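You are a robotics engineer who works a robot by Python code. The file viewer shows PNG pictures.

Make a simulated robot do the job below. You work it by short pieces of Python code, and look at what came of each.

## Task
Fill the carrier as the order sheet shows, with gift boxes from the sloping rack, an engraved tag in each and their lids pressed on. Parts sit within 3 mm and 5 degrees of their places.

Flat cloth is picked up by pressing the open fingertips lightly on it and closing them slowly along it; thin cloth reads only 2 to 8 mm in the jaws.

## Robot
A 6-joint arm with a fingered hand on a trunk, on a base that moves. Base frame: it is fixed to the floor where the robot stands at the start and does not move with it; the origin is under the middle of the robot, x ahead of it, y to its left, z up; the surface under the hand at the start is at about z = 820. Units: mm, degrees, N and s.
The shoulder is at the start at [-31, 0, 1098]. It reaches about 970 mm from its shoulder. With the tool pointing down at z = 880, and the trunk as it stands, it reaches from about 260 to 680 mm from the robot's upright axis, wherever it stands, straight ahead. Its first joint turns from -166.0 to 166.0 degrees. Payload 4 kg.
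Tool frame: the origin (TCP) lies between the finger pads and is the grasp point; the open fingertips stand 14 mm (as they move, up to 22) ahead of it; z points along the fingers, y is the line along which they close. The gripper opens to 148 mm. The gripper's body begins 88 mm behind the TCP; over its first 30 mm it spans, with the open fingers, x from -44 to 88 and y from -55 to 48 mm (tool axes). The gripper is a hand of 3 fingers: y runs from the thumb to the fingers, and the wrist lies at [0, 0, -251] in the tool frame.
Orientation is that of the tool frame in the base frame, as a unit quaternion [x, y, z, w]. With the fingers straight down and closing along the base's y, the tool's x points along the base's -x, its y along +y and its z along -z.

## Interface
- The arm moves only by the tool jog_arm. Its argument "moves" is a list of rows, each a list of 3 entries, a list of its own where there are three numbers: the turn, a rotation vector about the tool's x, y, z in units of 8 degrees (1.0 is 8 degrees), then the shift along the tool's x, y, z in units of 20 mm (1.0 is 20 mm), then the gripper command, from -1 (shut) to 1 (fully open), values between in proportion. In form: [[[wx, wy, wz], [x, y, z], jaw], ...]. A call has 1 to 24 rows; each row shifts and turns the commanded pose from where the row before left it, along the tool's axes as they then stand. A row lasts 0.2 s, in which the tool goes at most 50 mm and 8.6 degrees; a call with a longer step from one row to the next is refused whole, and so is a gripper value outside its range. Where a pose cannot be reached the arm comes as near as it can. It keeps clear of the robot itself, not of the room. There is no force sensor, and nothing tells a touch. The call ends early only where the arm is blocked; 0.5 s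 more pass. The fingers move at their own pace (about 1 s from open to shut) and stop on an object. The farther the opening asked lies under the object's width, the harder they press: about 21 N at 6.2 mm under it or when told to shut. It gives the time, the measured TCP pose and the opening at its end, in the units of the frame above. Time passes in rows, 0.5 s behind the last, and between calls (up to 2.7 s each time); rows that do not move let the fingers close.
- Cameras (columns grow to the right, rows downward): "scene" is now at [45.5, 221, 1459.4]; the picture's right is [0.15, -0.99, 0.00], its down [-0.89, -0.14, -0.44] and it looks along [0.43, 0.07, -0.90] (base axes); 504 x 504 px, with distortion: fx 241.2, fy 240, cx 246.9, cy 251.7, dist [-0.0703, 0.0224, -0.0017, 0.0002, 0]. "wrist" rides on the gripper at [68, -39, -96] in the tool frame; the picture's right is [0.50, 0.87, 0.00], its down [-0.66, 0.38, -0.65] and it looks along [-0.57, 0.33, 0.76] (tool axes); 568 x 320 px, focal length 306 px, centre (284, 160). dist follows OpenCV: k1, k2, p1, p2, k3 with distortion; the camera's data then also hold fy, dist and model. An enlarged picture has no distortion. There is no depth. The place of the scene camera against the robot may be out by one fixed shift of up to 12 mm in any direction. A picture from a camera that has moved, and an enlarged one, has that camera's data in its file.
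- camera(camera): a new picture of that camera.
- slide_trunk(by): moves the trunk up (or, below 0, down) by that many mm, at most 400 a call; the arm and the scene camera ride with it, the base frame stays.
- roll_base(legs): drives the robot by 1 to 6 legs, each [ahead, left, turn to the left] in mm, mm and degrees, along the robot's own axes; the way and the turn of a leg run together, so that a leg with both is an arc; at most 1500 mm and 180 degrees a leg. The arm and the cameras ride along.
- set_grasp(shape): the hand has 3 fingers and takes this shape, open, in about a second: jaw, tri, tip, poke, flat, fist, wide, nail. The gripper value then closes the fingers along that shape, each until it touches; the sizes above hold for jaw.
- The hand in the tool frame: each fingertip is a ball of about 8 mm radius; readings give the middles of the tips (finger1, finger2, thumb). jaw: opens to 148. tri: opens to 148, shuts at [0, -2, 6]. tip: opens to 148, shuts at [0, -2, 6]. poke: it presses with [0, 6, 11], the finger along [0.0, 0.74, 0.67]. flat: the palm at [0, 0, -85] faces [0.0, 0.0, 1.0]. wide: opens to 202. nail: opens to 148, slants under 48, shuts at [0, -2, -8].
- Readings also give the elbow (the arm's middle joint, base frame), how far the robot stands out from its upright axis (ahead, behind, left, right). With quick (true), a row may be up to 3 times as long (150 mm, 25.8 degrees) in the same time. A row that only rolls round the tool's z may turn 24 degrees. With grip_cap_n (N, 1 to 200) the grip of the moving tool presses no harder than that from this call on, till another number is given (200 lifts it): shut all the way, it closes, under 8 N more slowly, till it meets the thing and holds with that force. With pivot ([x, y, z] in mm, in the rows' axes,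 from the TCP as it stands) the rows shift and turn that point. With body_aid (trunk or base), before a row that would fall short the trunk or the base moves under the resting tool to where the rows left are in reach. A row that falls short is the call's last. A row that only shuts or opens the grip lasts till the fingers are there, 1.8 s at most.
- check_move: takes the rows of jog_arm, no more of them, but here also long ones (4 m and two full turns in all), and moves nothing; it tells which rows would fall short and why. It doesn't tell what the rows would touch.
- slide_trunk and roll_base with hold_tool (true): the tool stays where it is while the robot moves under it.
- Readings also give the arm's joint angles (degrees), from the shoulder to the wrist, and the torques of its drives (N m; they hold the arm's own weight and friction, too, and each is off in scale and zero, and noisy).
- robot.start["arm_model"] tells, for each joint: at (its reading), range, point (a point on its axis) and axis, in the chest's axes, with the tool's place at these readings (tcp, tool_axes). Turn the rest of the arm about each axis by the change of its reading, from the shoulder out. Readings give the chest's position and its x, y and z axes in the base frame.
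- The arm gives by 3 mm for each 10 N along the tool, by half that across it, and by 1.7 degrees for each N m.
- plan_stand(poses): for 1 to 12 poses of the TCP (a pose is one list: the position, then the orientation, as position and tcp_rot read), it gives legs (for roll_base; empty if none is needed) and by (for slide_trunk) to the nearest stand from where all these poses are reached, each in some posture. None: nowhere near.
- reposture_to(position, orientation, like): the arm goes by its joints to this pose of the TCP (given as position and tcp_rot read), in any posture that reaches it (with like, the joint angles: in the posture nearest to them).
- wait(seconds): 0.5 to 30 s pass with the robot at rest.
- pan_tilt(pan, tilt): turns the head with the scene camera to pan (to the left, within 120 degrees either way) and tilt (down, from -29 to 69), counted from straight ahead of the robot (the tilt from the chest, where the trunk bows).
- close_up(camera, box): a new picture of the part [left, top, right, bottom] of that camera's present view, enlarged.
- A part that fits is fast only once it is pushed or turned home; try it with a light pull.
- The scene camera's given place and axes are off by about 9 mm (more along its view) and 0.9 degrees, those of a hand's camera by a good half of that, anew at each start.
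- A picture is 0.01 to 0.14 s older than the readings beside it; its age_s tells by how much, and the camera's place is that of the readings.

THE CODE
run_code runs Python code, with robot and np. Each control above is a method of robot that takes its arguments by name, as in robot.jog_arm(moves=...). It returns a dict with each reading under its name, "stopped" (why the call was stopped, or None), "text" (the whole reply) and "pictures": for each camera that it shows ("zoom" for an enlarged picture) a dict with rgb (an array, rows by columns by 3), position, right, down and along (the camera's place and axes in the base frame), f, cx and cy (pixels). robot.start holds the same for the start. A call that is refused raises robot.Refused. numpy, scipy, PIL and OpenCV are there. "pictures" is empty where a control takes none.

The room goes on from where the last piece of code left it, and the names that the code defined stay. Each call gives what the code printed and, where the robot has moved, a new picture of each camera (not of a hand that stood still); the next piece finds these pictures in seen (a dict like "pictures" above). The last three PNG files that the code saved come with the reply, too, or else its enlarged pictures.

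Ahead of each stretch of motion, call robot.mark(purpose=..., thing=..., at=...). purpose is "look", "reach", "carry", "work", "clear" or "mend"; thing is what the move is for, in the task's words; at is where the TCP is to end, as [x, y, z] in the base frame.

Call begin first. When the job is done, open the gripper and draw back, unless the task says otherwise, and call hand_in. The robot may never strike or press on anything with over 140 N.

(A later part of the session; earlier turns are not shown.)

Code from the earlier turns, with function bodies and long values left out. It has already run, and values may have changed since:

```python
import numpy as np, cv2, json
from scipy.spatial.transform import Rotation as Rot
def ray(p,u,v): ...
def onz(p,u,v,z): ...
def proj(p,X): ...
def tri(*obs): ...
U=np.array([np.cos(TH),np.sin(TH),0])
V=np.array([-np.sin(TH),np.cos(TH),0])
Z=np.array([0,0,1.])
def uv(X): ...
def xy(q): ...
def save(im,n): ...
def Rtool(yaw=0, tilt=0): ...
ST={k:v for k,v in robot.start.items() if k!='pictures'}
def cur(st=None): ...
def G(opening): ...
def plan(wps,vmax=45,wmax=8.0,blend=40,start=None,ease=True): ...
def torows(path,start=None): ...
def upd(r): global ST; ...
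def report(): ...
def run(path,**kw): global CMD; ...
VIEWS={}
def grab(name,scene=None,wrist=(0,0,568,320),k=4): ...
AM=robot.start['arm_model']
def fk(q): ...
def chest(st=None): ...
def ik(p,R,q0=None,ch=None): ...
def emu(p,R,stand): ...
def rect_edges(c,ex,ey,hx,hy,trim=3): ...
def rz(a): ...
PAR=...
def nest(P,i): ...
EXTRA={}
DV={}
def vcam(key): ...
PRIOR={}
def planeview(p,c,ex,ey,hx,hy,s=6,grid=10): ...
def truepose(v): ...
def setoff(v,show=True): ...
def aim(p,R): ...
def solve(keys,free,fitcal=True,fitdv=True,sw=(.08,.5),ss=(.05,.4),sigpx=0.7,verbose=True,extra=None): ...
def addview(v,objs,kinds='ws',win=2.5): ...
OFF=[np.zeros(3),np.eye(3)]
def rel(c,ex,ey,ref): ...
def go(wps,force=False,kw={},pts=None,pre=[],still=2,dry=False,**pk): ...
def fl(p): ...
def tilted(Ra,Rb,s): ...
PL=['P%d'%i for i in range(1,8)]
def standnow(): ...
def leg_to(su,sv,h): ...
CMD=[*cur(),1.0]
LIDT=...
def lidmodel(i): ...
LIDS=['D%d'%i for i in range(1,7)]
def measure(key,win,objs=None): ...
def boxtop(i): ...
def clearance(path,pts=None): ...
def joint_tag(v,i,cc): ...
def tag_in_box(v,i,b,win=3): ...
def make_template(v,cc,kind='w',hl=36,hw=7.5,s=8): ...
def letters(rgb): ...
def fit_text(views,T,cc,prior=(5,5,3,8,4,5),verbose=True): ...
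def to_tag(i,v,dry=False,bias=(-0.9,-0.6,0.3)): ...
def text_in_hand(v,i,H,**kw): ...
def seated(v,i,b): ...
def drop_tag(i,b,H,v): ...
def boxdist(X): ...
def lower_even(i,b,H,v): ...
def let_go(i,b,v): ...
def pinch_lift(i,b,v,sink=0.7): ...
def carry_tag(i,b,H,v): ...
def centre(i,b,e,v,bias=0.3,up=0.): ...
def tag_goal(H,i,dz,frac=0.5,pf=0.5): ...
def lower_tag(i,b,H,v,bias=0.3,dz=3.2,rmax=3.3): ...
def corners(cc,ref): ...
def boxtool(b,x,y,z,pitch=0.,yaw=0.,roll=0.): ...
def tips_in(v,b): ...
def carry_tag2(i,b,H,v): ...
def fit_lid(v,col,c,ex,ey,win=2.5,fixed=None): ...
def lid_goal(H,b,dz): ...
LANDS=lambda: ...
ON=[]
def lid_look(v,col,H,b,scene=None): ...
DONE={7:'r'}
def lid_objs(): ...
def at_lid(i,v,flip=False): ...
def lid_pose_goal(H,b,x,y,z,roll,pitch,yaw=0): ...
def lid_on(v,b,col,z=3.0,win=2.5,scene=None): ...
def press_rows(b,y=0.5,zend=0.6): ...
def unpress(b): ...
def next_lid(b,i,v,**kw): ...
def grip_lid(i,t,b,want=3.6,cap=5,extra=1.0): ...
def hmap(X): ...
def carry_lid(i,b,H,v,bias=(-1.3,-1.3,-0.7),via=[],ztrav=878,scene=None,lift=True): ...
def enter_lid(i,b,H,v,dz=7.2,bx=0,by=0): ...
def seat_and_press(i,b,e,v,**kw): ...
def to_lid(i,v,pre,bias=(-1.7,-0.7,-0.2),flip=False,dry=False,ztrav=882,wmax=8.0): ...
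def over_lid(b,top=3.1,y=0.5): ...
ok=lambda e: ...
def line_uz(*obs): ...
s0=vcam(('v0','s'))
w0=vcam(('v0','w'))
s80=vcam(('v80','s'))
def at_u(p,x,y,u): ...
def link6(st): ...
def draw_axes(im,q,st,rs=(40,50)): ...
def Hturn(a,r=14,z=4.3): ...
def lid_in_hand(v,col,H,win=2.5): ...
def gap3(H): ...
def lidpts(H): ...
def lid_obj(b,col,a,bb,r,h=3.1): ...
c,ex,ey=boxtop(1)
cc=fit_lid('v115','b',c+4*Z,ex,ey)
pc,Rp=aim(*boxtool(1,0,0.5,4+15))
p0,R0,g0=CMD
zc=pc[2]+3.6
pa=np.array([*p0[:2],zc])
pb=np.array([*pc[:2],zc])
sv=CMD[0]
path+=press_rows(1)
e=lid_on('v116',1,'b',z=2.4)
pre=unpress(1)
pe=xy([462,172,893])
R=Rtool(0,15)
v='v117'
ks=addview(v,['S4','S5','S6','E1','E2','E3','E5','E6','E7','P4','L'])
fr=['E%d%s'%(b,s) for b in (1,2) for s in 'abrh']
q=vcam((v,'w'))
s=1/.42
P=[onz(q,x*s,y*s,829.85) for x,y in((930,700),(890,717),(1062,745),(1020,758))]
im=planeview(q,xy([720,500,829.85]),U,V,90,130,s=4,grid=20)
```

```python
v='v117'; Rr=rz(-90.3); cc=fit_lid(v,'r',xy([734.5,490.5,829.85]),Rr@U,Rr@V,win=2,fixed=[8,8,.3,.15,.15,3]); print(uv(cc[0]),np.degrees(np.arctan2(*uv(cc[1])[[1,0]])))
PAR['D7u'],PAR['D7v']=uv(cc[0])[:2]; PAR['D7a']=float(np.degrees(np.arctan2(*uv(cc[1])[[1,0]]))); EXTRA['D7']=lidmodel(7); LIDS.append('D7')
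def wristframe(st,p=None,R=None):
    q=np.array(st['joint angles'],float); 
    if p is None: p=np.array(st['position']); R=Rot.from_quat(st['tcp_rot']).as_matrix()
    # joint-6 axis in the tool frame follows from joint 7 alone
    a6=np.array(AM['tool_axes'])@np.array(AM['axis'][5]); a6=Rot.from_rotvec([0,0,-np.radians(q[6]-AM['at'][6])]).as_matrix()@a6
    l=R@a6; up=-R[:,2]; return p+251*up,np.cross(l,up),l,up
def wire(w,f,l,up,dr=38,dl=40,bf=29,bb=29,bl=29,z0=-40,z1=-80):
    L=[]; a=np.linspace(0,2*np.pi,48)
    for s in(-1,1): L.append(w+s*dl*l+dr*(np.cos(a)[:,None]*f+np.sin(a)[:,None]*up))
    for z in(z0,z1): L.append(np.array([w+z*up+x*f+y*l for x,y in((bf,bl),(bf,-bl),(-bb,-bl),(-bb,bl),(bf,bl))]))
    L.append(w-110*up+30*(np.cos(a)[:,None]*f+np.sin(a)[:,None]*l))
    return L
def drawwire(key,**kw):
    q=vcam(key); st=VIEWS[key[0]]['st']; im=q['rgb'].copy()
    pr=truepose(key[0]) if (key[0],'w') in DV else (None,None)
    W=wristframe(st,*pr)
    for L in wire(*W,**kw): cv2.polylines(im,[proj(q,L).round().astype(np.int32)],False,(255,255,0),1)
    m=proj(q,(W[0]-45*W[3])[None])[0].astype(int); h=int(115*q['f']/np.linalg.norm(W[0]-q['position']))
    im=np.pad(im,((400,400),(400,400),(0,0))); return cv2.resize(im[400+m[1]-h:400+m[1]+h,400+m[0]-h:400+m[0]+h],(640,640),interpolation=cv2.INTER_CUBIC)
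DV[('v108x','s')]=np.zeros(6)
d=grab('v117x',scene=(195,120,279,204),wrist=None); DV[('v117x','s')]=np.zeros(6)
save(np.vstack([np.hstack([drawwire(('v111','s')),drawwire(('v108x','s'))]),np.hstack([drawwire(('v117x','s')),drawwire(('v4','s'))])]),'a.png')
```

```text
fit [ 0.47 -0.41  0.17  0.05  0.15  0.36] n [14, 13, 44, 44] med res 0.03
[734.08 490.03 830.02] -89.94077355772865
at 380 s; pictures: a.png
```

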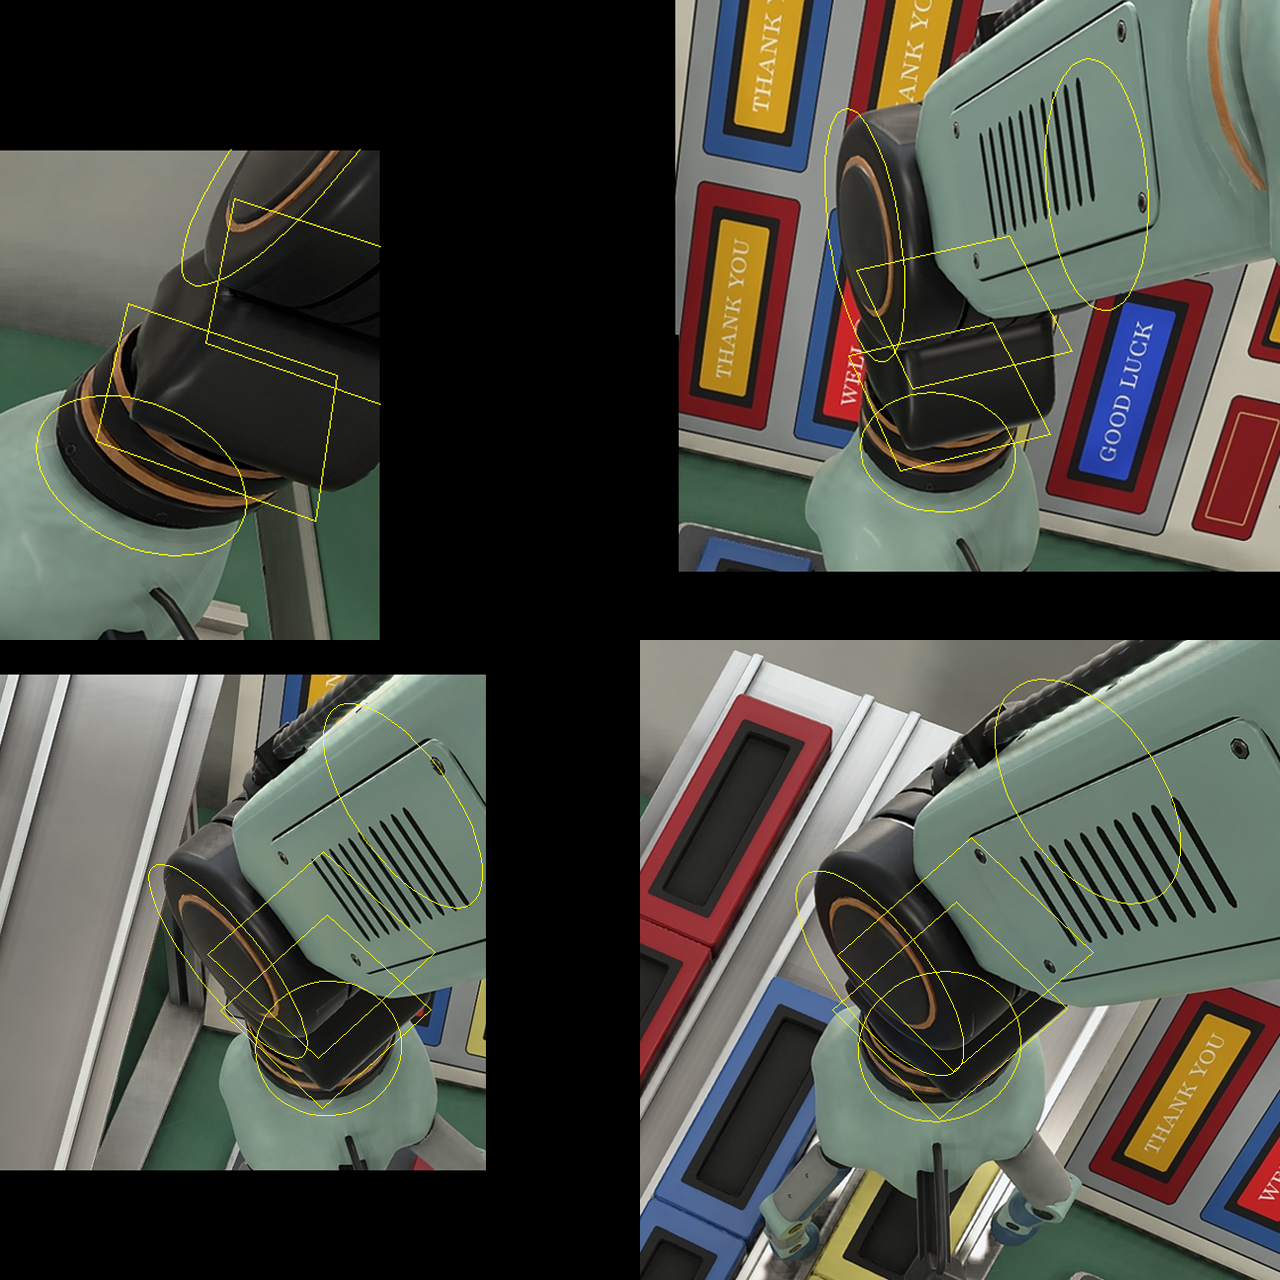

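```python
def wray(key,x,y):
    q=vcam(key); st=VIEWS[key[0]]['st']; pr=truepose(key[0]) if (key[0],'w') in DV else (None,None)
    W=wristframe(st,*pr); m=proj(q,(W[0]-45*W[3])[None])[0].astype(int); h=int(115*q['f']/np.linalg.norm(W[0]-q['position']))
    o,d=ray(q,m[0]-h+x*2*h/640,m[1]-h+y*2*h/640); B=np.stack(W[1:],0); return B@(o-W[0]),B@d
def tri_r(rs):
    A=np.zeros((3,3)); b=np.zeros(3); RR=[]
    for o,d in rs: M=np.eye(3)-np.outer(d,d); A+=M; b+=M@o; RR.append((o,M))
    X=np.linalg.solve(A,b); return X.round(1),[round(float(np.linalg.norm(M@(X-o))),1) for o,M in RR]
print('block back-left-bottom',tri_r([wray(('v111','s'),130,415),wray(('v108x','s'),265,447),wray(('v117x','s'),331,450),wray(('v4','s'),310,460)]))
print('block back-right-bottom',tri_r([wray(('v111','s'),345,490),wray(('v108x','s'),408,418),wray(('v117x','s'),428,375),wray(('v4','s'),425,368)]))
print('drum face centre',tri_r([wray(('v108x','s'),228,236),wray(('v117x','s'),229,316),wray(('v4','s'),243,322)]))
ims=[]
for k in (('v0','w'),('v0','s'),('v2','s'),('v80','s')):
    q=vcam(k); m=proj(q,xy([657,288,1021])[None])[0].astype(int); im=np.pad(q['rgb'],((100,100),(100,100),(0,0)))[m[1]+100-70:m[1]+100+70,m[0]+100-70:m[0]+100+70]
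    im=cv2.resize(im,None,fx=4,fy=4,interpolation=cv2.INTER_CUBIC); cv2.circle(im,(282,282),4,(255,0,0),1); ims.append(im); print(k,m)
save(np.vstack([np.hstack(ims[:2]),np.hstack(ims[2:])]),'a.png')
```

```text
block back-left-bottom (array([-29.7,  27.1, -67.8]), [1.0, 1.5, 2.0, 0.9])
block back-right-bottom (array([-33.5, -22.6, -65.2]), [2.0, 0.8, 2.6, 2.1])
drum face centre (array([ 3. , 36.2, -1.9]), [0.7, 0.5, 1.2])
('v0', 'w') [1800  985]
('v0', 's') [755 795]
('v2', 's') [1021  270]
('v80', 's') [212 367]
at 380 s; pictures: a.png
```

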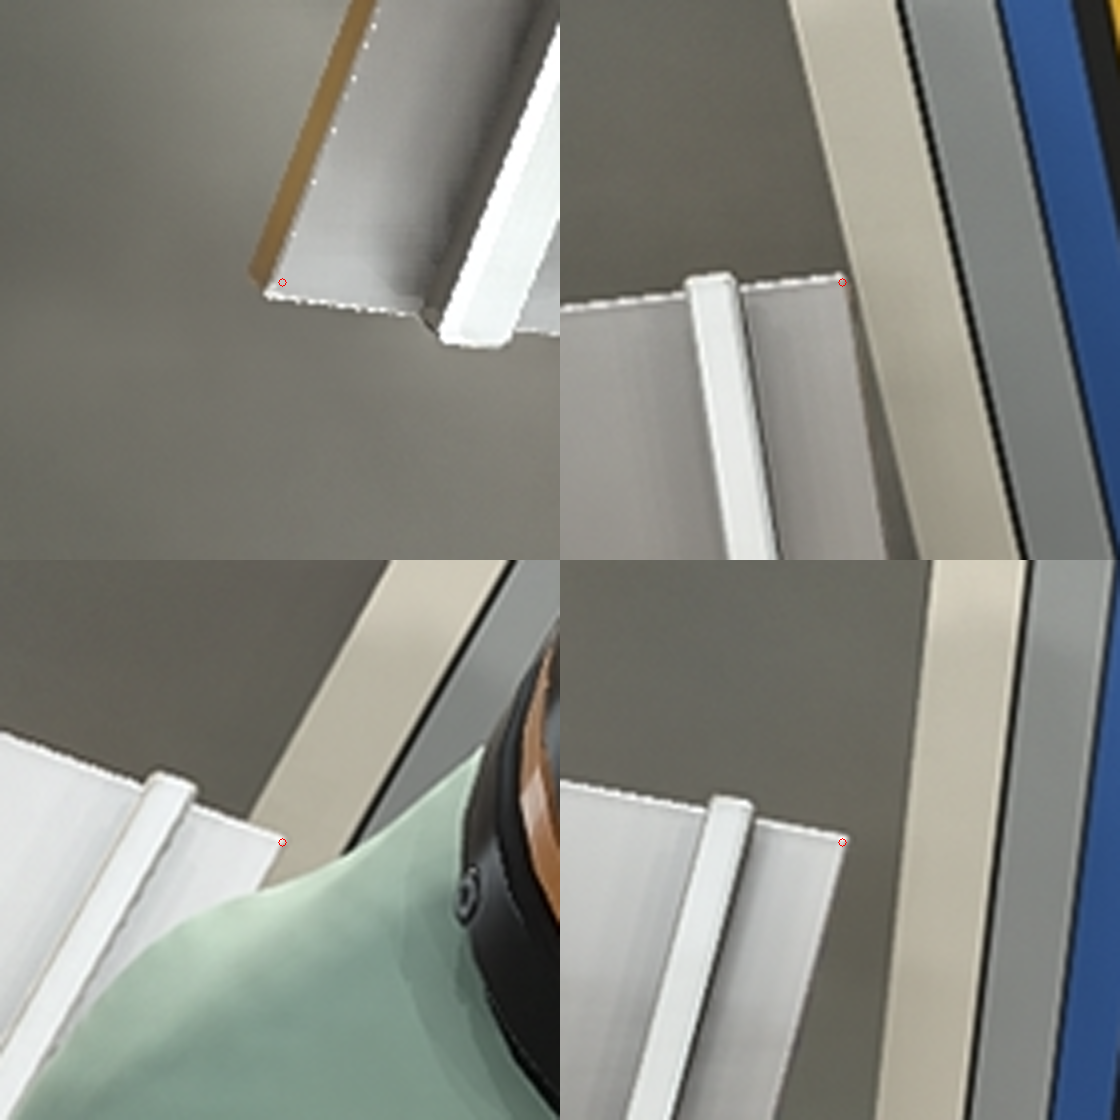

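```python
d=grab('v117y',scene=(60,230,440,504),wrist=None); DV[('v117y','s')]=np.zeros(6); q=vcam(('v117y','s')); im=q['rgb'].copy()
x,y,h=ST['robot x, y, heading']; Rh=Rot.from_rotvec([0,0,np.radians(h)]).as_matrix()
for z,col in((0,(255,255,0)),(250,(0,255,255))):
    P=np.array([[294,260,z],[294,-260,z],[-100,-260,z],[-100,260,z],[294,260,z]],float); P=np.concatenate([np.linspace(a,b,20) for a,b in zip(P[:-1],P[1:])])
    cv2.polylines(im,[proj(q,np.array([x,y,0])+P@Rh.T).round().astype(np.int32)],False,col,2)
save(cv2.resize(np.clip(im.astype(float)*1.5,0,255).astype(np.uint8),None,fx=.55,fy=.55,interpolation=cv2.INTER_AREA),'a.png')
d=grab('v117z',scene=(0,60,200,290),wrist=None); DV[('v117z','s')]=np.zeros(6)
save(planeview(vcam(('v117z','s')),xy([500,750,818.2]),U,V,330,330,s=1.6,grid=50),'b.png')
print(robot.start['stands out'] if 'stands out' in robot.start else robot.start.keys())
H7=(np.array([0,-23,4.3]),np.diag([-1.,1,-1])@Rot.from_rotvec([0,0,np.pi]).as_matrix())
pg=xy([709,490,834.2]); Rg=Rtool(90.06)
ps=[(pg,Rg),(xy([700,670,870]),Rtool(90)),(xy([318,210,850]),Rtool(0))]
r=robot.plan_stand(poses=[list(map(float,p))+list(map(float,Rot.from_matrix(R).as_quat())) for p,R in ps]); print(r['text'])
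```

```text
[499.0, 293.0, 341.0, 260.0]
legs: None
by: None
at 380 s; pictures: scene, wrist, a.png, b.png
```

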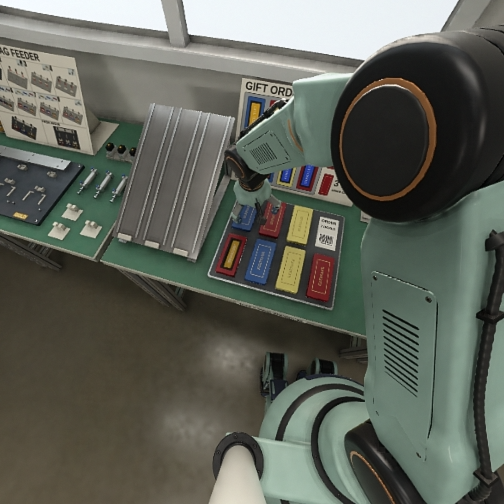

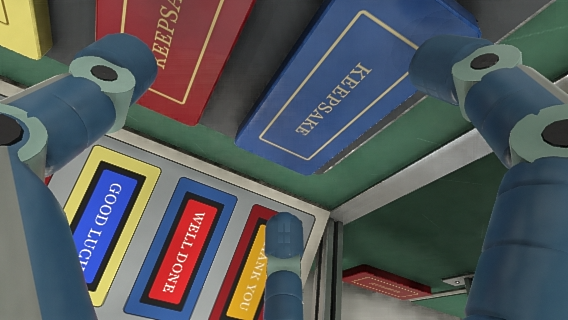

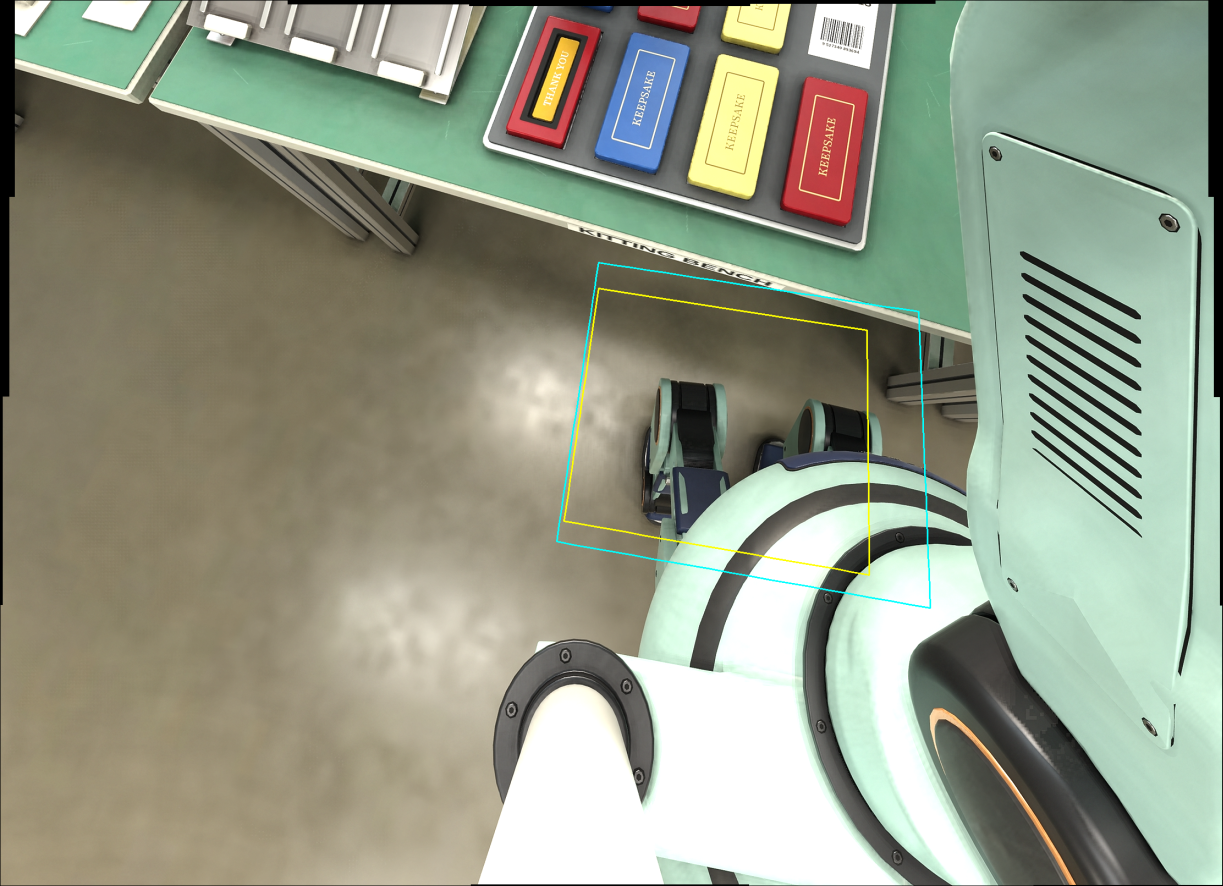

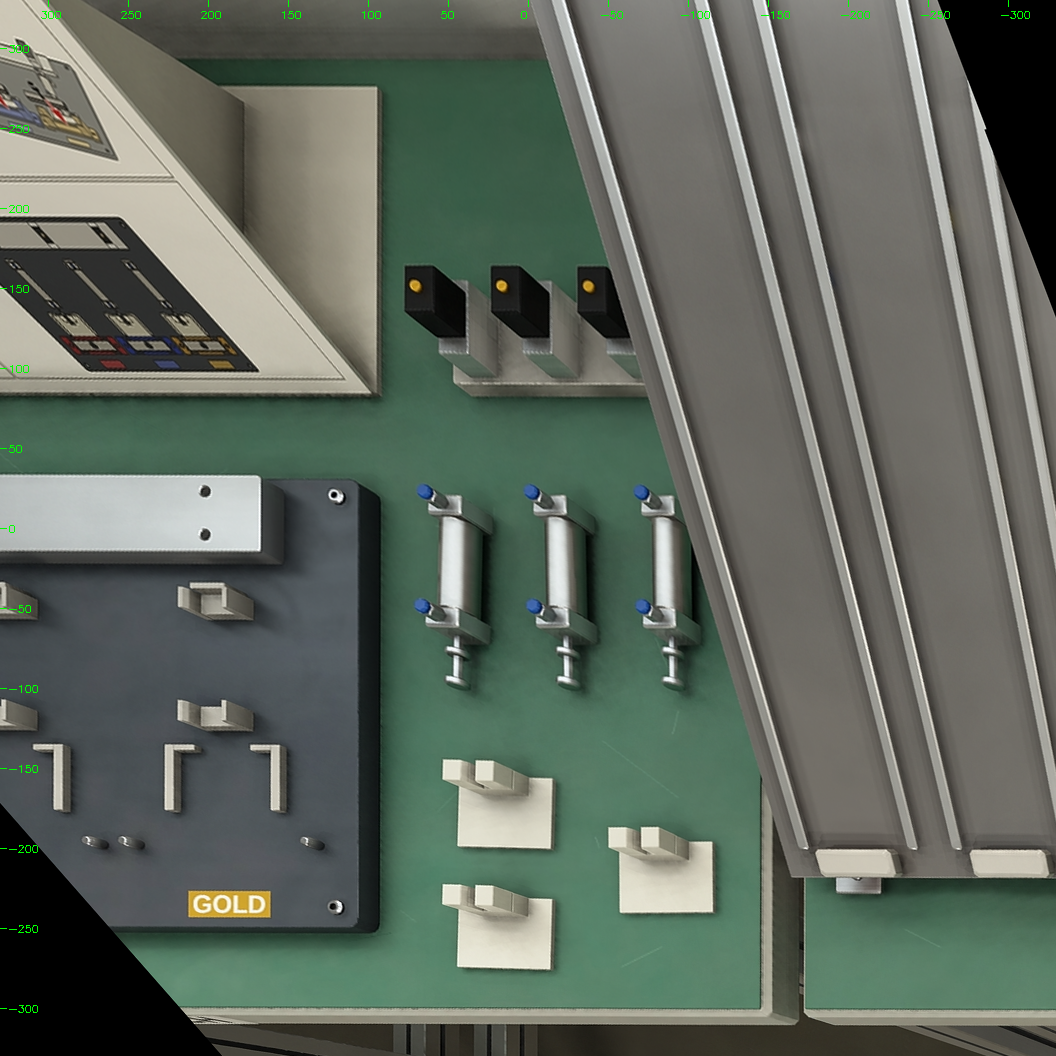

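```python
q=vcam(('v117y','s')); x,y,h=ST['robot x, y, heading']; Rh=Rot.from_rotvec([0,0,np.radians(h)]).as_matrix(); o0=np.array([x,y,0])
def rr(px,py): o,d=ray(q,px/.55,py/.55); return Rh.T@(o-o0),Rh.T@d
def symtri(a,b):
    o,d=rr(*a); o2,d2=rr(*b); m=np.array([1,-1,1]); return tri_r([(o,d),(o2*m,d2*m)])
print('knee band',symtri((694,382),(845,404))); print('knee outer/inner',symtri((664,379),(876,416)),symtri((722,385),(812,400)))
print('bench leg feet',[uv(onz(q,a/.55,b/.55,0)).round() for a,b in((408,254),(418,238),(395,248),(360,241),(368,232))])
print('right legs',[uv(onz(q,a/.55,b/.55,0)).round() for a,b in((888,378),(890,398))])
for stand in ((100,365,18.4),(90,360,18.4),(100,350,18.4)):
    print(stand)
    for nm,P,yaw in (('grasp',[709,490,834],90),('slot',[707,490,856],90),('slot',[705,600,856],90),('entry',[692,668,860],90),('entry up',[670,668,930],90),('N4',[318,211,878],0),('N4',[318,211,850],0),('press',[318,200,845],0)):
        qq,err=ik(*emu(xy(P),Rtool(yaw),stand),[-10,50,0,70,0,55,-150 if yaw else -110]); print('  ',nm,qq.round(0),round(err,1))
```

```text
knee band (array([128.2, 102.2, 387.7]), [1.5, 1.5])
knee outer/inner (array([122.6, 143.2, 388.5]), [1.6, 1.6]) (array([129.4,  61.8, 372.7]), [0.3, 0.3])
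bench leg feet [array([236., 530.,   0.]), array([272., 523.,   0.]), array([240., 559.,   0.]), array([234., 633.,   0.]), array([255., 625.,   0.])]
right legs [array([ 270., -418.,    0.]), array([ 236., -425.,    0.])]
(100, 365, 18.4)
   grasp [ -11.   52.    0.   63.   -2.   56. -168.] 0.0
   slot [ -11.   50.    0.   64.   -2.   57. -168.] 0.0
   slot [ -21.   56.    0.   53.   -3.   63. -158.] 0.0
   entry [ -26.   59.    0.   45.   -4.   67. -152.] 0.0
   entry up [ -27.   50.    0.   53.   -4.   70. -151.] 0.0
   N4 [  32.   10.    0.  144.  195.  -19. -316.] 0.0
   N4 [  32.   15.    0.  145.   20.   14. -141.] 0.0
   press [  34.   17.    0.  144.   22.   13. -145.] 0.0
(90, 360, 18.4)
   grasp [ -11.   54.    0.   59.   -2.   58. -168.] 0.0
   slot [ -11.   52.    0.   60.   -2.   59. -168.] 0.0
   slot [ -21.   58.    0.   47.   -3.   66. -158.] 0.0
   entry [ -26.   62.    0.   39.   -4.   71. -153.] 0.0
   entry up [ -27.   52.    0.   47.   -4.   72. -151.] 0.0
   N4 [  31.   10.    0.  143.  194.  -19. -313.] 0.0
   N4 [  30.   15.    0.  144.  198.  -14. -318.] 0.0
   press [  32.   17.    0.  143.  380.   14. -501.] 0.0
(100, 350, 18.4)
   grasp [ -12.   53.    0.   62.   -2.   56. -166.] 0.0
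   slot [ -13.   50.    0.   63.   -2.   58. -166.] 0.0
   slot [ -22.   57.    0.   50.   -4.   65. -157.] 0.0
   entry [ -27.   61.    0.   42.   -4.   69. -151.] 0.0
   entry up [ -29.   51.    0.   50.   -4.   71. -150.] 0.0
   N4 [  30.    9.    0.  146.  194.  -18. -313.] 0.0
   N4 [  29.   14.    0.  146.   20.   13. -139.] 0.0
   press [  31.   16.    0.  145.   22.   12. -142.] 0.0
at 380 s; pictures: none, as the robot has not moved
```

```python
q=vcam(('v117','w'))
for nm,(a,b),z in (('plate far right',(1002,267),821),('plate far right bottom',(1002,257),818.2),('plate far left',(1115,316),821),('bolt',(1136,294),825),('leg far right',(1192,250),821),('our table edge',(1000,363),818.2)):
    print(nm,uv(onz(q,1950+a/1.4,1500+b/1.4,z)).round(1))
robot.mark(purpose='reach',thing='red lid behind the rack',at=fl(xy([710,490,834])))
go([(xy([455,165,960]),Rtool(15,8),G(70),35),(xy([452,165,1062]),Rtool(48,0),G(60),35)],blend=30,still=0)
leg=leg_to(100,360,17.4); print(leg)
r=robot.roll_base(legs=[leg]); upd(r); CMD=[*cur(),CMD[2]]; print(r['stopped'],standnow()); report()
grab('v118',scene=(120,20,470,330),wrist=(0,0,568,320),k=3)
save(cv2.resize(VIEWS['v118']['s']['rgb'],None,fx=.6,fy=.6,interpolation=cv2.INTER_AREA),'a.png')
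```

```text
plate far right [665.9 528.4 821. ]
plate far right bottom [668.1 531.7 818.2]
plate far left [668.7 559.1 821. ]
bolt [650.9 539.7 825. ]
leg far right [638.2 537.1 821. ]
our table edge [707.9 580.  818.2]
rows 8 clear [33, 63, 95, 119, 143, 167, 188, 200]
t 382.2 stopped None | uvz [ 452.83  165.63 1061.1 ] meas-cmd [ 0.83  0.63 -0.9 ] rot err [0.08, 0.14, 0.34] | grip 58.9 [[32.6, 19.3, 5.9], [-33.3, 18.5, 6.3], [0.2, -37.8, 5.9]] | q [-28.9, 23.4, 0.0, 79.3, -4.4, 69.5, -100.7]
[109.62873472448692, 505.13202030612223, -8.400000000000002]
stopped in leg 1: the robot was blocked (the scanner: something stands in the base's way); the commanded pose is now the measured one (np.float64(82.06887342684936), np.float64(298.34776690038717), 18.6)
t 390.6 stopped stopped in leg 1: the robot was blocked (the scanner: something stands in the base's way); the commanded pose is now the measured one | uvz [ 554.96  554.37 1062.2 ] meas-cmd [0. 0. 0.] rot err [0.0, 0.0, 0.0] | grip 59.0 [[32.6, 19.3, 5.9], [-33.3, 18.5, 6.3], [0.2, -37.8, 5.9]] | q [-28.9, 23.4, 0.0, 79.3, -4.4, 69.4, -100.6]
at 391 s; pictures: scene, wrist, a.png
```

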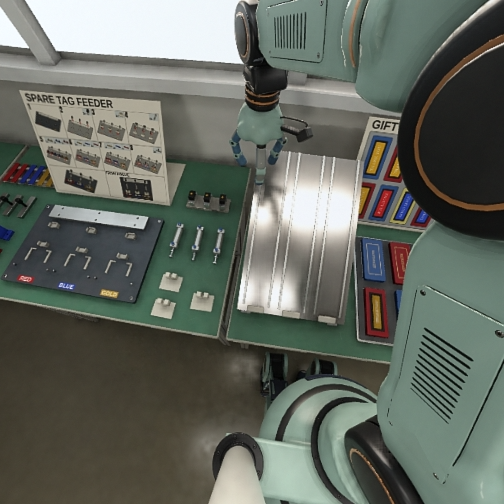

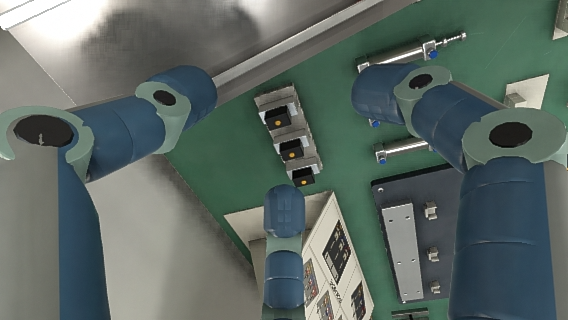

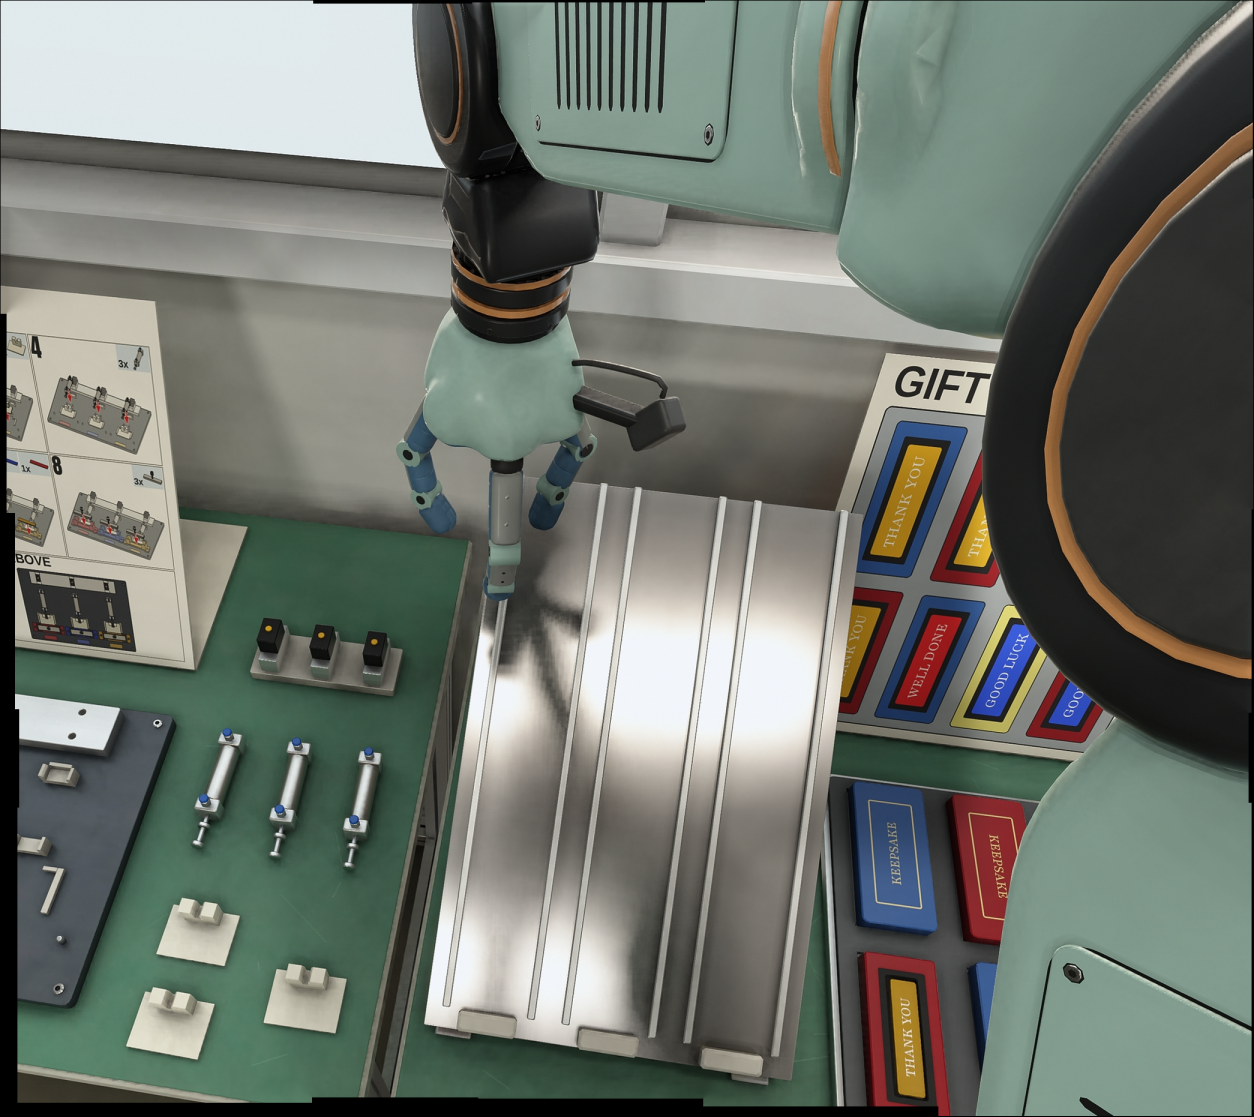

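```python
ks=addview('v118',['P4','E1','E2','S1','S4','S5'],kinds='s',win=4); solve(ks,[],fitcal=False,ss=(.15,2.0))
for k in ks: measure(k,1.5)
solve(ks,[],fitcal=False,ss=(.15,2.0))
print(ST['chest position'],ST['chest axes'],ST['trunk travel left (down, up)'])
import re
for v_ in (490,560,590,610,630,650,670,700):
    p=xy([703,v_,856]); R=Rtool(90)
    t=robot.check_move(moves=torows([(p,R,0)]))['text'].split('\n')[0]; qq,err=ik(p,R,[-20,55,0,50,0,60,-155]); print(v_,qq.round(0),round(err,1),t[:230])
q=vcam(('v118','s'))
print('sill lower',line_uz((s0,200/.6,331/.6),(w0,400,1080+152),(w0,800,1080+189),(s80,100,82),(q,100/.6,264/.6),(q,800/.6,335/.6)))
print('rack top-left',tri((vcam(('v2','s')),316/.6,53/.6),(vcam(('v117z','s')),*proj(vcam(('v117z','s')),xy([658,570,1022])[None])[0]))[0].round(1))
def ovl(q,pts,s=3,h=60):
    out=[]
    for P in pts:
        m=proj(q,xy(P)[None])[0]; mi=m.astype(int); im=np.pad(q['rgb'],((h,h),(h,h),(0,0)))[mi[1]:mi[1]+2*h,mi[0]:mi[0]+2*h]; im=cv2.resize(im,None,fx=s,fy=s,interpolation=cv2.INTER_CUBIC); cv2.circle(im,tuple(((m-mi+h+.5)*s).astype(int).tolist()),3,(255,0,0),1); out.append(im)
    return np.hstack(out)
save(np.vstack([ovl(vcam(('v2','s')),[[658,570,1022],[270.7,570,847],[658,288,1022]]),ovl(vcam(('v0','s')),[[658,570,1022],[270.7,570,847],[658,288,1022]]),ovl(q,[[658,570,1022],[270.7,570,847],[658,288,1022]])]),'a.png')
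```

```text
('v118', 's') 54 rms 0.14 med 0.08 [ 0.01  0.04 -0.02  0.11 -1.08  0.62]

('v118', 's') 54 rms 0.12 med 0.08 [ 0.01  0.04 -0.02  0.08 -1.13  0.65]
[-71.2, 289.3, 1102.7] [[0.937, 0.3134, -0.1542], [-0.3172, 0.9484, 0.0], [0.1462, 0.0489, 0.988]] [-250.0, 67.0]
490 [ -17.   55.    0.   53.   -3.   63. -162.] 0.0 every row is in reach
560 [ -22.   61.    0.   41.   -4.   69. -157.] 0.0 every row is in reach
590 [ -24.   66.    0.   32.   -4.   74. -155.] 0.0 every row is in reach
610 [ -26.   71.    0.   22.   -4.   79. -153.] 0.0 every row is in reach
630 [ -27.   76.    0.   12.   -4.   84. -152.] 3.8 would fall short: row 1 (row 1: the arm is stretched; short by 10.0 mm and 2.0 degrees; the last pose is in reach with the trunk moved by 50.0 mm; with body_aid the robot looks for a place from which the rows are in reach)
650 [ -29.   76.    0.   12.   -4.   82. -151.] 9.6 would fall short: row 1 (row 1: the arm is stretched; short by 23.0 mm and 4.0 degrees; no clear posture reaches the last pose from here; it does with the base 100.0 mm ahead and 0.0 to the left; it does with the tool turned by [1
670 [ -30.   76.    0.   12.   -4.   81. -150.] 15.7 would fall short: row 1 (row 1: the arm is stretched; short by 39.0 mm and 7.0 degrees; no clear posture reaches the last pose from here; it does with the base 100.0 mm ahead and 0.0 to the left; it does with the tool turned by [1
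700 [ -32.   76.    0.   12.   -5.   79. -148.] 25.3 would fall short: row 1 (row 1: the arm is stretched; short by 60.0 mm and 10.0 degrees; no clear posture reaches the last pose from here; it does with the base 71.0 mm ahead and 71.0 to the left; it does with the tool turned by [
sill lower (array([ 761.04, 1087.36]), [0.6, 0.1, 0.1, 0.0, 0.6, 1.2])
rack top-left [ 426.2  720.9 1039. ]
at 391 s; pictures: scene, wrist, a.png
```

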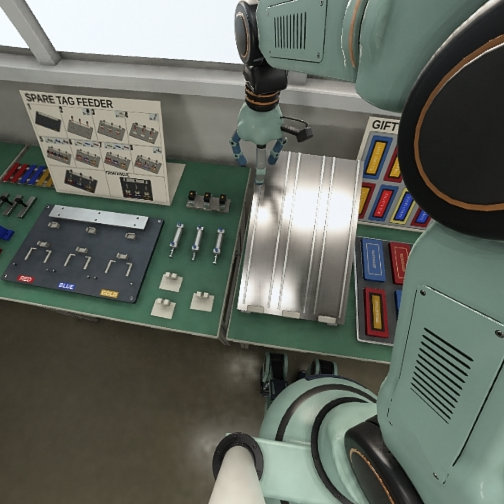

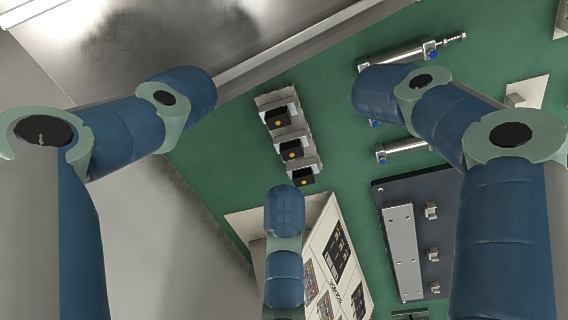

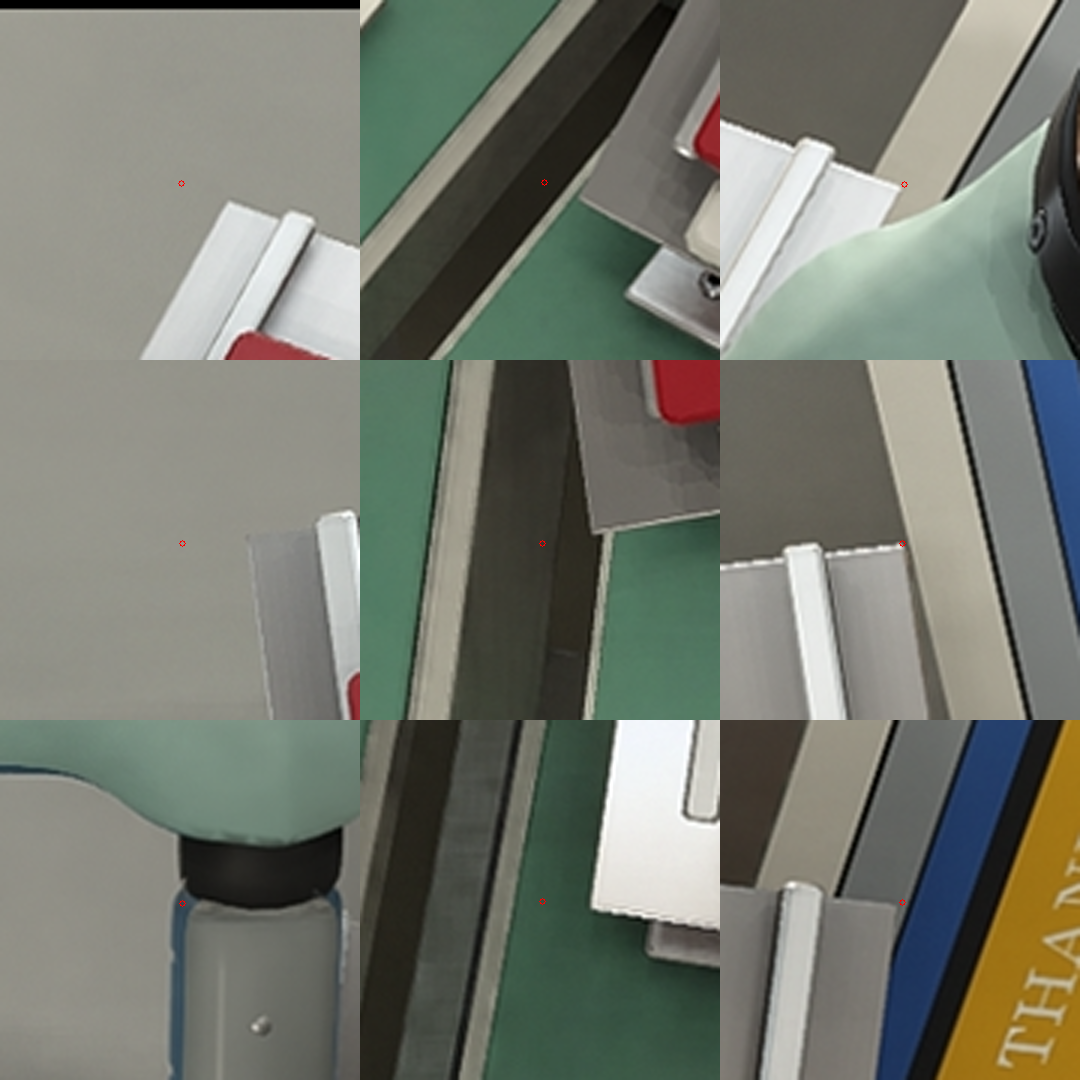

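```python
def hand_spheres(w):
    """centres (tool frame) and radii"""
    r=8+w/2; S=[]
    for az in (30,150,270):
        e=np.array([np.cos(np.radians(az)),np.sin(np.radians(az)),0]); o=np.array([0,2,0.])
        pip=min(78,34+0.62*r); dip=r+max(0,(82-r)*0.22)
        P=[(r,6.5,10),(dip,-16,12.5),(pip,-44,13.5),(38,-92,14)]
        for (r0,z0,a0),(r1,z1,a1) in zip(P[:-1],P[1:]):
            for s in np.linspace(0,1,4): S.append((*(o+e*(r0+(r1-r0)*s)+[0,0,z0+(z1-z0)*s]),a0+(a1-a0)*s))
    for az in np.arange(0,360,30):
        e=np.array([np.cos(np.radians(az)),np.sin(np.radians(az)),0]); o=np.array([0,2,0.])
        for rr_,z,a in((34,-106,20),(24,-126,20),(18,-148,13),(18,-165,13),(18,-180,13)): S.append((*(o+e*rr_+[0,0,z]),a))
    e=np.array([.866,-.5,0])
    for rr_,z,a in((84,-105,21),(70,-112,13),(55,-118,13),(82,-128,8),(65,-138,7),(50,-140,7)): S.append((*(e*rr_+[0,1,z]),a))
    return np.array(S)
def arm_spheres(p,R,q,ch=None):
    w,f,l,up=wristframe({'joint angles':q},p,R); S=[]
    for s in(-29,-10,10,29):
        for a in np.radians(np.arange(0,360,20)): S.append((*(w+2*f+s*l+27.5*(np.cos(a)*f+np.sin(a)*up)),8))
    for x in(-27,-10,8,24):
        for y in(-22,0,22):
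            for z in(-62,-45): S.append((*(w+x*f+y*l+z*up),6.5))
    c,Cx=ch or chest(); el=c+Cx@fk(q)[2][4]; d=el-w; L=np.linalg.norm(d); d/=L; n=np.cross(d,l)
    for s in np.linspace(35,L,8):
        for a in(-1,1):
            for b in(-1,1): S.append((*(w+s*d+a*(20+s*.04)*l+b*(24+s*.07)*n),14))
    return np.array(S)
def drawsph(key,k=1.5,box=None):
    q=vcam(key); st=VIEWS[key[0]]['st']; im=cv2.resize(q['rgb'],None,fx=k,fy=k,interpolation=cv2.INTER_CUBIC); p=np.array(st['position']); R=Rot.from_quat(st['tcp_rot']).as_matrix()
    Hs_=hand_spheres(st['grip_width']); S=np.vstack([np.c_[p+Hs_[:,:3]@R.T,Hs_[:,3]],arm_spheres(p,R,st['joint angles'],(np.array(st['chest position']),np.array(st['chest axes']).T))])
    mask=np.zeros(im.shape[:2],np.uint8)
    for s in S:
        m=proj(q,s[None,:3])[0]*k; cv2.circle(mask,tuple(m.round().astype(int).tolist()),int(k*s[3]*q['f']/((s[:3]-q['position'])@q['along'])),255,-1)
    cs_,_=cv2.findContours(mask,cv2.RETR_LIST,cv2.CHAIN_APPROX_NONE); cv2.drawContours(im,cs_,-1,(255,255,0),1); return im
save(drawsph(('v118','s'),1.0)[0:1050,600:1500],'a.png'); DV[('v115','s')]=np.zeros(6); DV[('v113','s')]=np.zeros(6)
save(np.hstack([drawsph(('v115','s'),1.3),drawsph(('v113','s'),1.3)]),'b.png')
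```

```text
at 391 s; pictures: a.png, b.png
```

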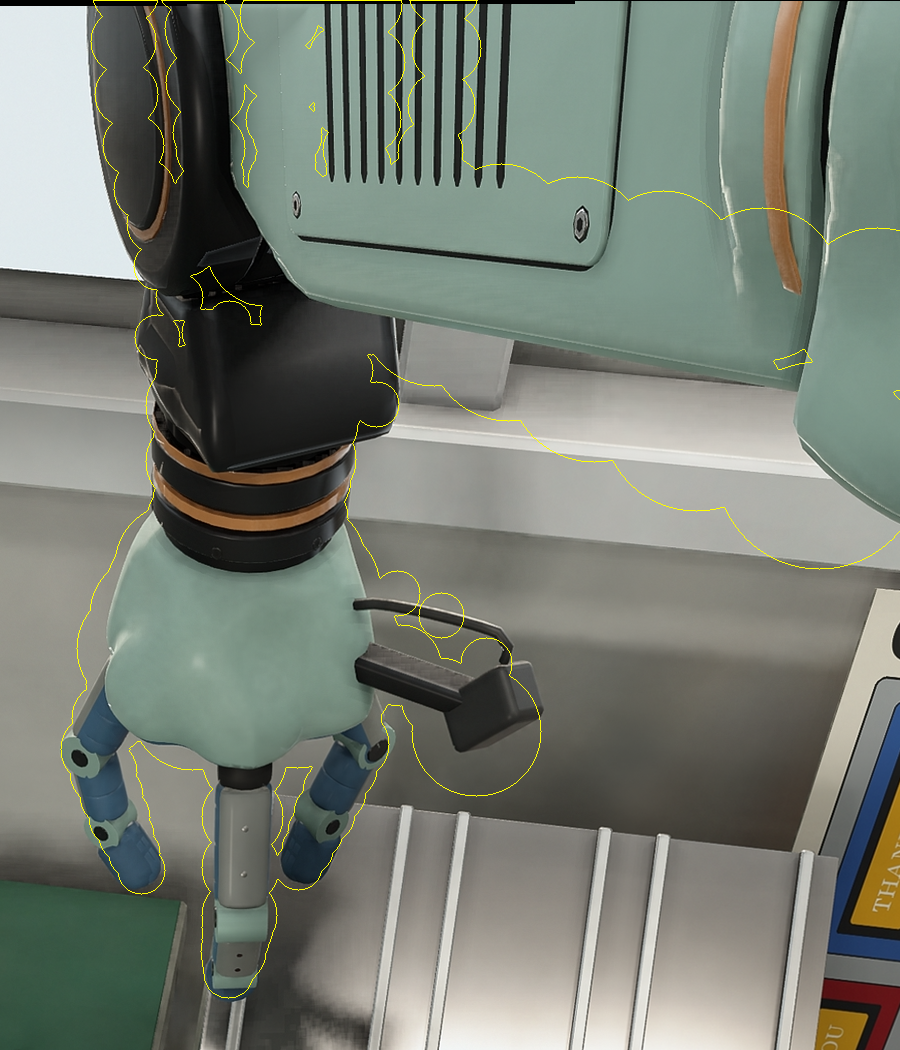

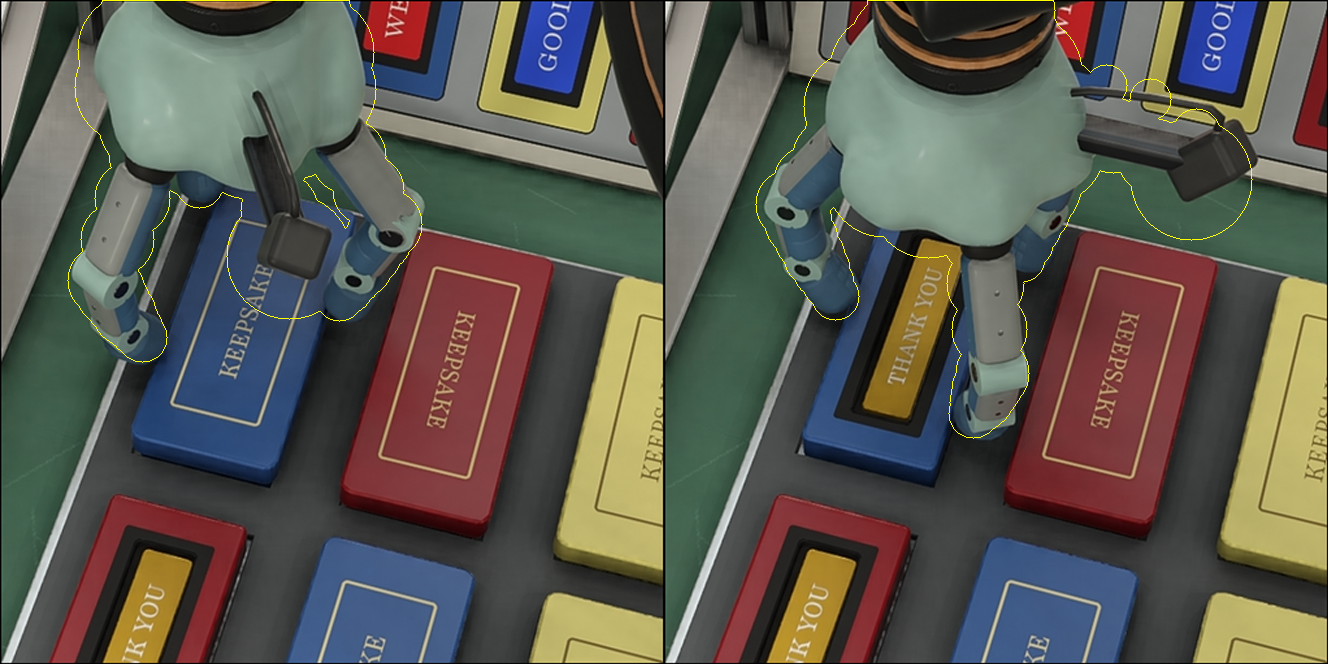

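```python
_hs=hand_spheres
def hand_spheres(w):
    S=_hs(w); e=np.array([.866,-.5,0]); S=S[:-6]
    return np.vstack([S,[(*(e*rr_+[0,1,z]),a) for rr_,z,a in((88,-110,19),(70,-114,11),(55,-119,11),(90,-130,6),(72,-136,6),(52,-137,6))]])
def sdbox(X,lo,hi):
    d=np.maximum(np.array(lo)-X,X-np.array(hi)); return np.linalg.norm(np.maximum(d,0),axis=-1)+np.minimum(d.max(-1),0)
sl=np.arctan2(1022-847,658-270.7)
def obst(X):
    Q=uv(X); a=(Q[:,0]-270.7)*np.cos(sl)+(Q[:,2]-847)*np.sin(sl); n=-(Q[:,0]-270.7)*np.sin(sl)+(Q[:,2]-847)*np.cos(sl)
    return {'rack':np.minimum(sdbox(np.c_[a,Q[:,1],n],[0,288,-6],[425,560,7]),sdbox(np.c_[a,Q[:,1],n],[0,288,0],[12,560,16])),
      'leg':np.minimum(sdbox(Q,[615,535,818],[639,558,1005]),sdbox(Q,[615,290,818],[639,313,1005])),
      'foot':np.minimum(sdbox(Q,[250,529,800],[668.5,560,821.5]),sdbox(Q,[645,535,800],[657,550,826])),
      'sill':np.minimum(sdbox(Q,[761,-223,1087],[820,2000,1123]),sdbox(Q,[770,460,1100],[820,530,1900])),
      'wall':800-Q[:,0],'relay':sdbox(Q,[580,645,800],[630,795,885]),'parts':sdbox(Q,[215,615,800],[530,1100,862]),
      'lid':sdbox(Q,[704.5,424.5,800],[763.6,555.5,830]),'table':Q[:,2]-818.2,'carrier':sdbox(Q,[225,-110,800],[548,247,847]),
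      'sheet':np.maximum(((Q[:,0]-702.87)*-0.866+(Q[:,2]-998.47)*0.5),np.maximum(Q[:,1]-302,Q[:,2]-1085))}
def Rl(yaw,side=0,fwd=0): return Rot.from_rotvec(U*np.radians(side)).as_matrix()@Rtool(yaw,fwd)
def lid_spheres(H): return np.array([(*(H[0]+H[1]@np.array([x,y,-5.85])),5.9) for x in np.linspace(-60,60,7) for y in(-24,0,24)])
def clear_path(path,H=None,show=True,skip=()):
    qq=np.array(ST['joint angles'],float); worst={}; rows=[]
    for p,R,g in path:
        qq,err=ik(p,R,qq); Hs_=hand_spheres((g+1)*74 if g>-1 else 72)
        if H is not None: Hs_=np.vstack([Hs_,lid_spheres(H)])
        S=np.vstack([np.c_[p+Hs_[:,:3]@R.T,Hs_[:,3]],arm_spheres(p,R,qq)]); D={k:(d-S[:,3]).min() for k,d in obst(S[:,:3]).items() if k not in skip}
        o=sorted(D,key=D.get)[:3]
        if show: print(uv(p).round(0),'q4 %.0f q7 %.0f err %.1f'%(qq[3],qq[6],err),' '.join('%s %.0f'%(k,D[k]) for k in o))
        for k in D: worst[k]=min(worst.get(k,1e9),D[k])
    print({k:round(v_) for k,v_ in worst.items() if v_<40}); return worst
g1=G(50)
wps=[(xy([620,640,1035]),Rl(75,10,8),g1,35),(xy([690,680,950]),Rl(90,18,9),g1,32),(xy([708,672,880]),Rl(90,19,4),g1,25),(xy([705,630,858]),Rl(90,12,0.5),G(60),22),(xy([706,560,855]),Rl(90,2,0),G(90),22),(xy([708,490,853]),Rl(90,0,0),G(118),20)]
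path=plan(wps,blend=25); w=clear_path(path)
```

```text
[ 562.  563. 1059.] q4 79 q7 -104 err 0.0 rack 41 leg 46 sill 148
[ 574.  580. 1054.] q4 77 q7 -110 err 0.0 rack 30 leg 35 sill 133
[ 588.  598. 1048.] q4 75 q7 -117 err 0.0 rack 26 leg 34 sill 118
[ 602.  616. 1043.] q4 72 q7 -124 err 0.0 rack 37 leg 46 sill 102
[ 616.  633. 1035.] q4 70 q7 -132 err 0.0 rack 46 leg 52 sill 88
[ 633.  647. 1019.] q4 67 q7 -138 err 0.0 rack 44 leg 48 sill 72
[651. 658. 997.] q4 64 q7 -144 err 0.0 rack 36 leg 40 sill 64
[670. 668. 975.] q4 60 q7 -150 err 0.0 rack 30 leg 43 sill 56
[686. 677. 951.] q4 55 q7 -156 err 0.0 rack 35 sill 47 leg 49
[695. 678. 929.] q4 51 q7 -158 err 0.0 rack 36 relay 45 wall 45
[701. 675. 906.] q4 47 q7 -159 err 0.0 rack 37 wall 38 relay 39
[706. 669. 885.] q4 43 q7 -161 err 0.0 sill 28 rack 30 wall 32
[707. 656. 872.] q4 39 q7 -160 err 0.0 sill 20 rack 26 table 28
[706. 637. 863.] q4 37 q7 -160 err 0.0 sill 14 table 21 rack 25
[705. 617. 858.] q4 38 q7 -159 err 0.0 sill 12 table 17 rack 19
[705. 596. 857.] q4 39 q7 -159 err 0.0 sill 11 rack 15 leg 15
[706. 575. 856.] q4 41 q7 -158 err 0.0 sill 10 leg 12 rack 12
[706. 554. 855.] q4 42 q7 -159 err 0.0 lid 8 sill 9 leg 11
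[707. 535. 854.] q4 45 q7 -160 err 0.0 lid 8 sill 9 leg 12
[707. 516. 854.] q4 48 q7 -161 err 0.0 lid 8 sill 8 wall 9
[708. 499. 853.] q4 50 q7 -162 err 0.0 wall 6 sill 8 lid 8
[708. 490. 853.] q4 51 q7 -162 err 0.0 wall 5 sill 8 lid 9
{'rack': 12, 'leg': 11, 'foot': 15, 'sill': 8, 'wall': 5, 'relay': 32, 'lid': 8, 'table': 17}
at 391 s; pictures: none, as the robot has not moved
```

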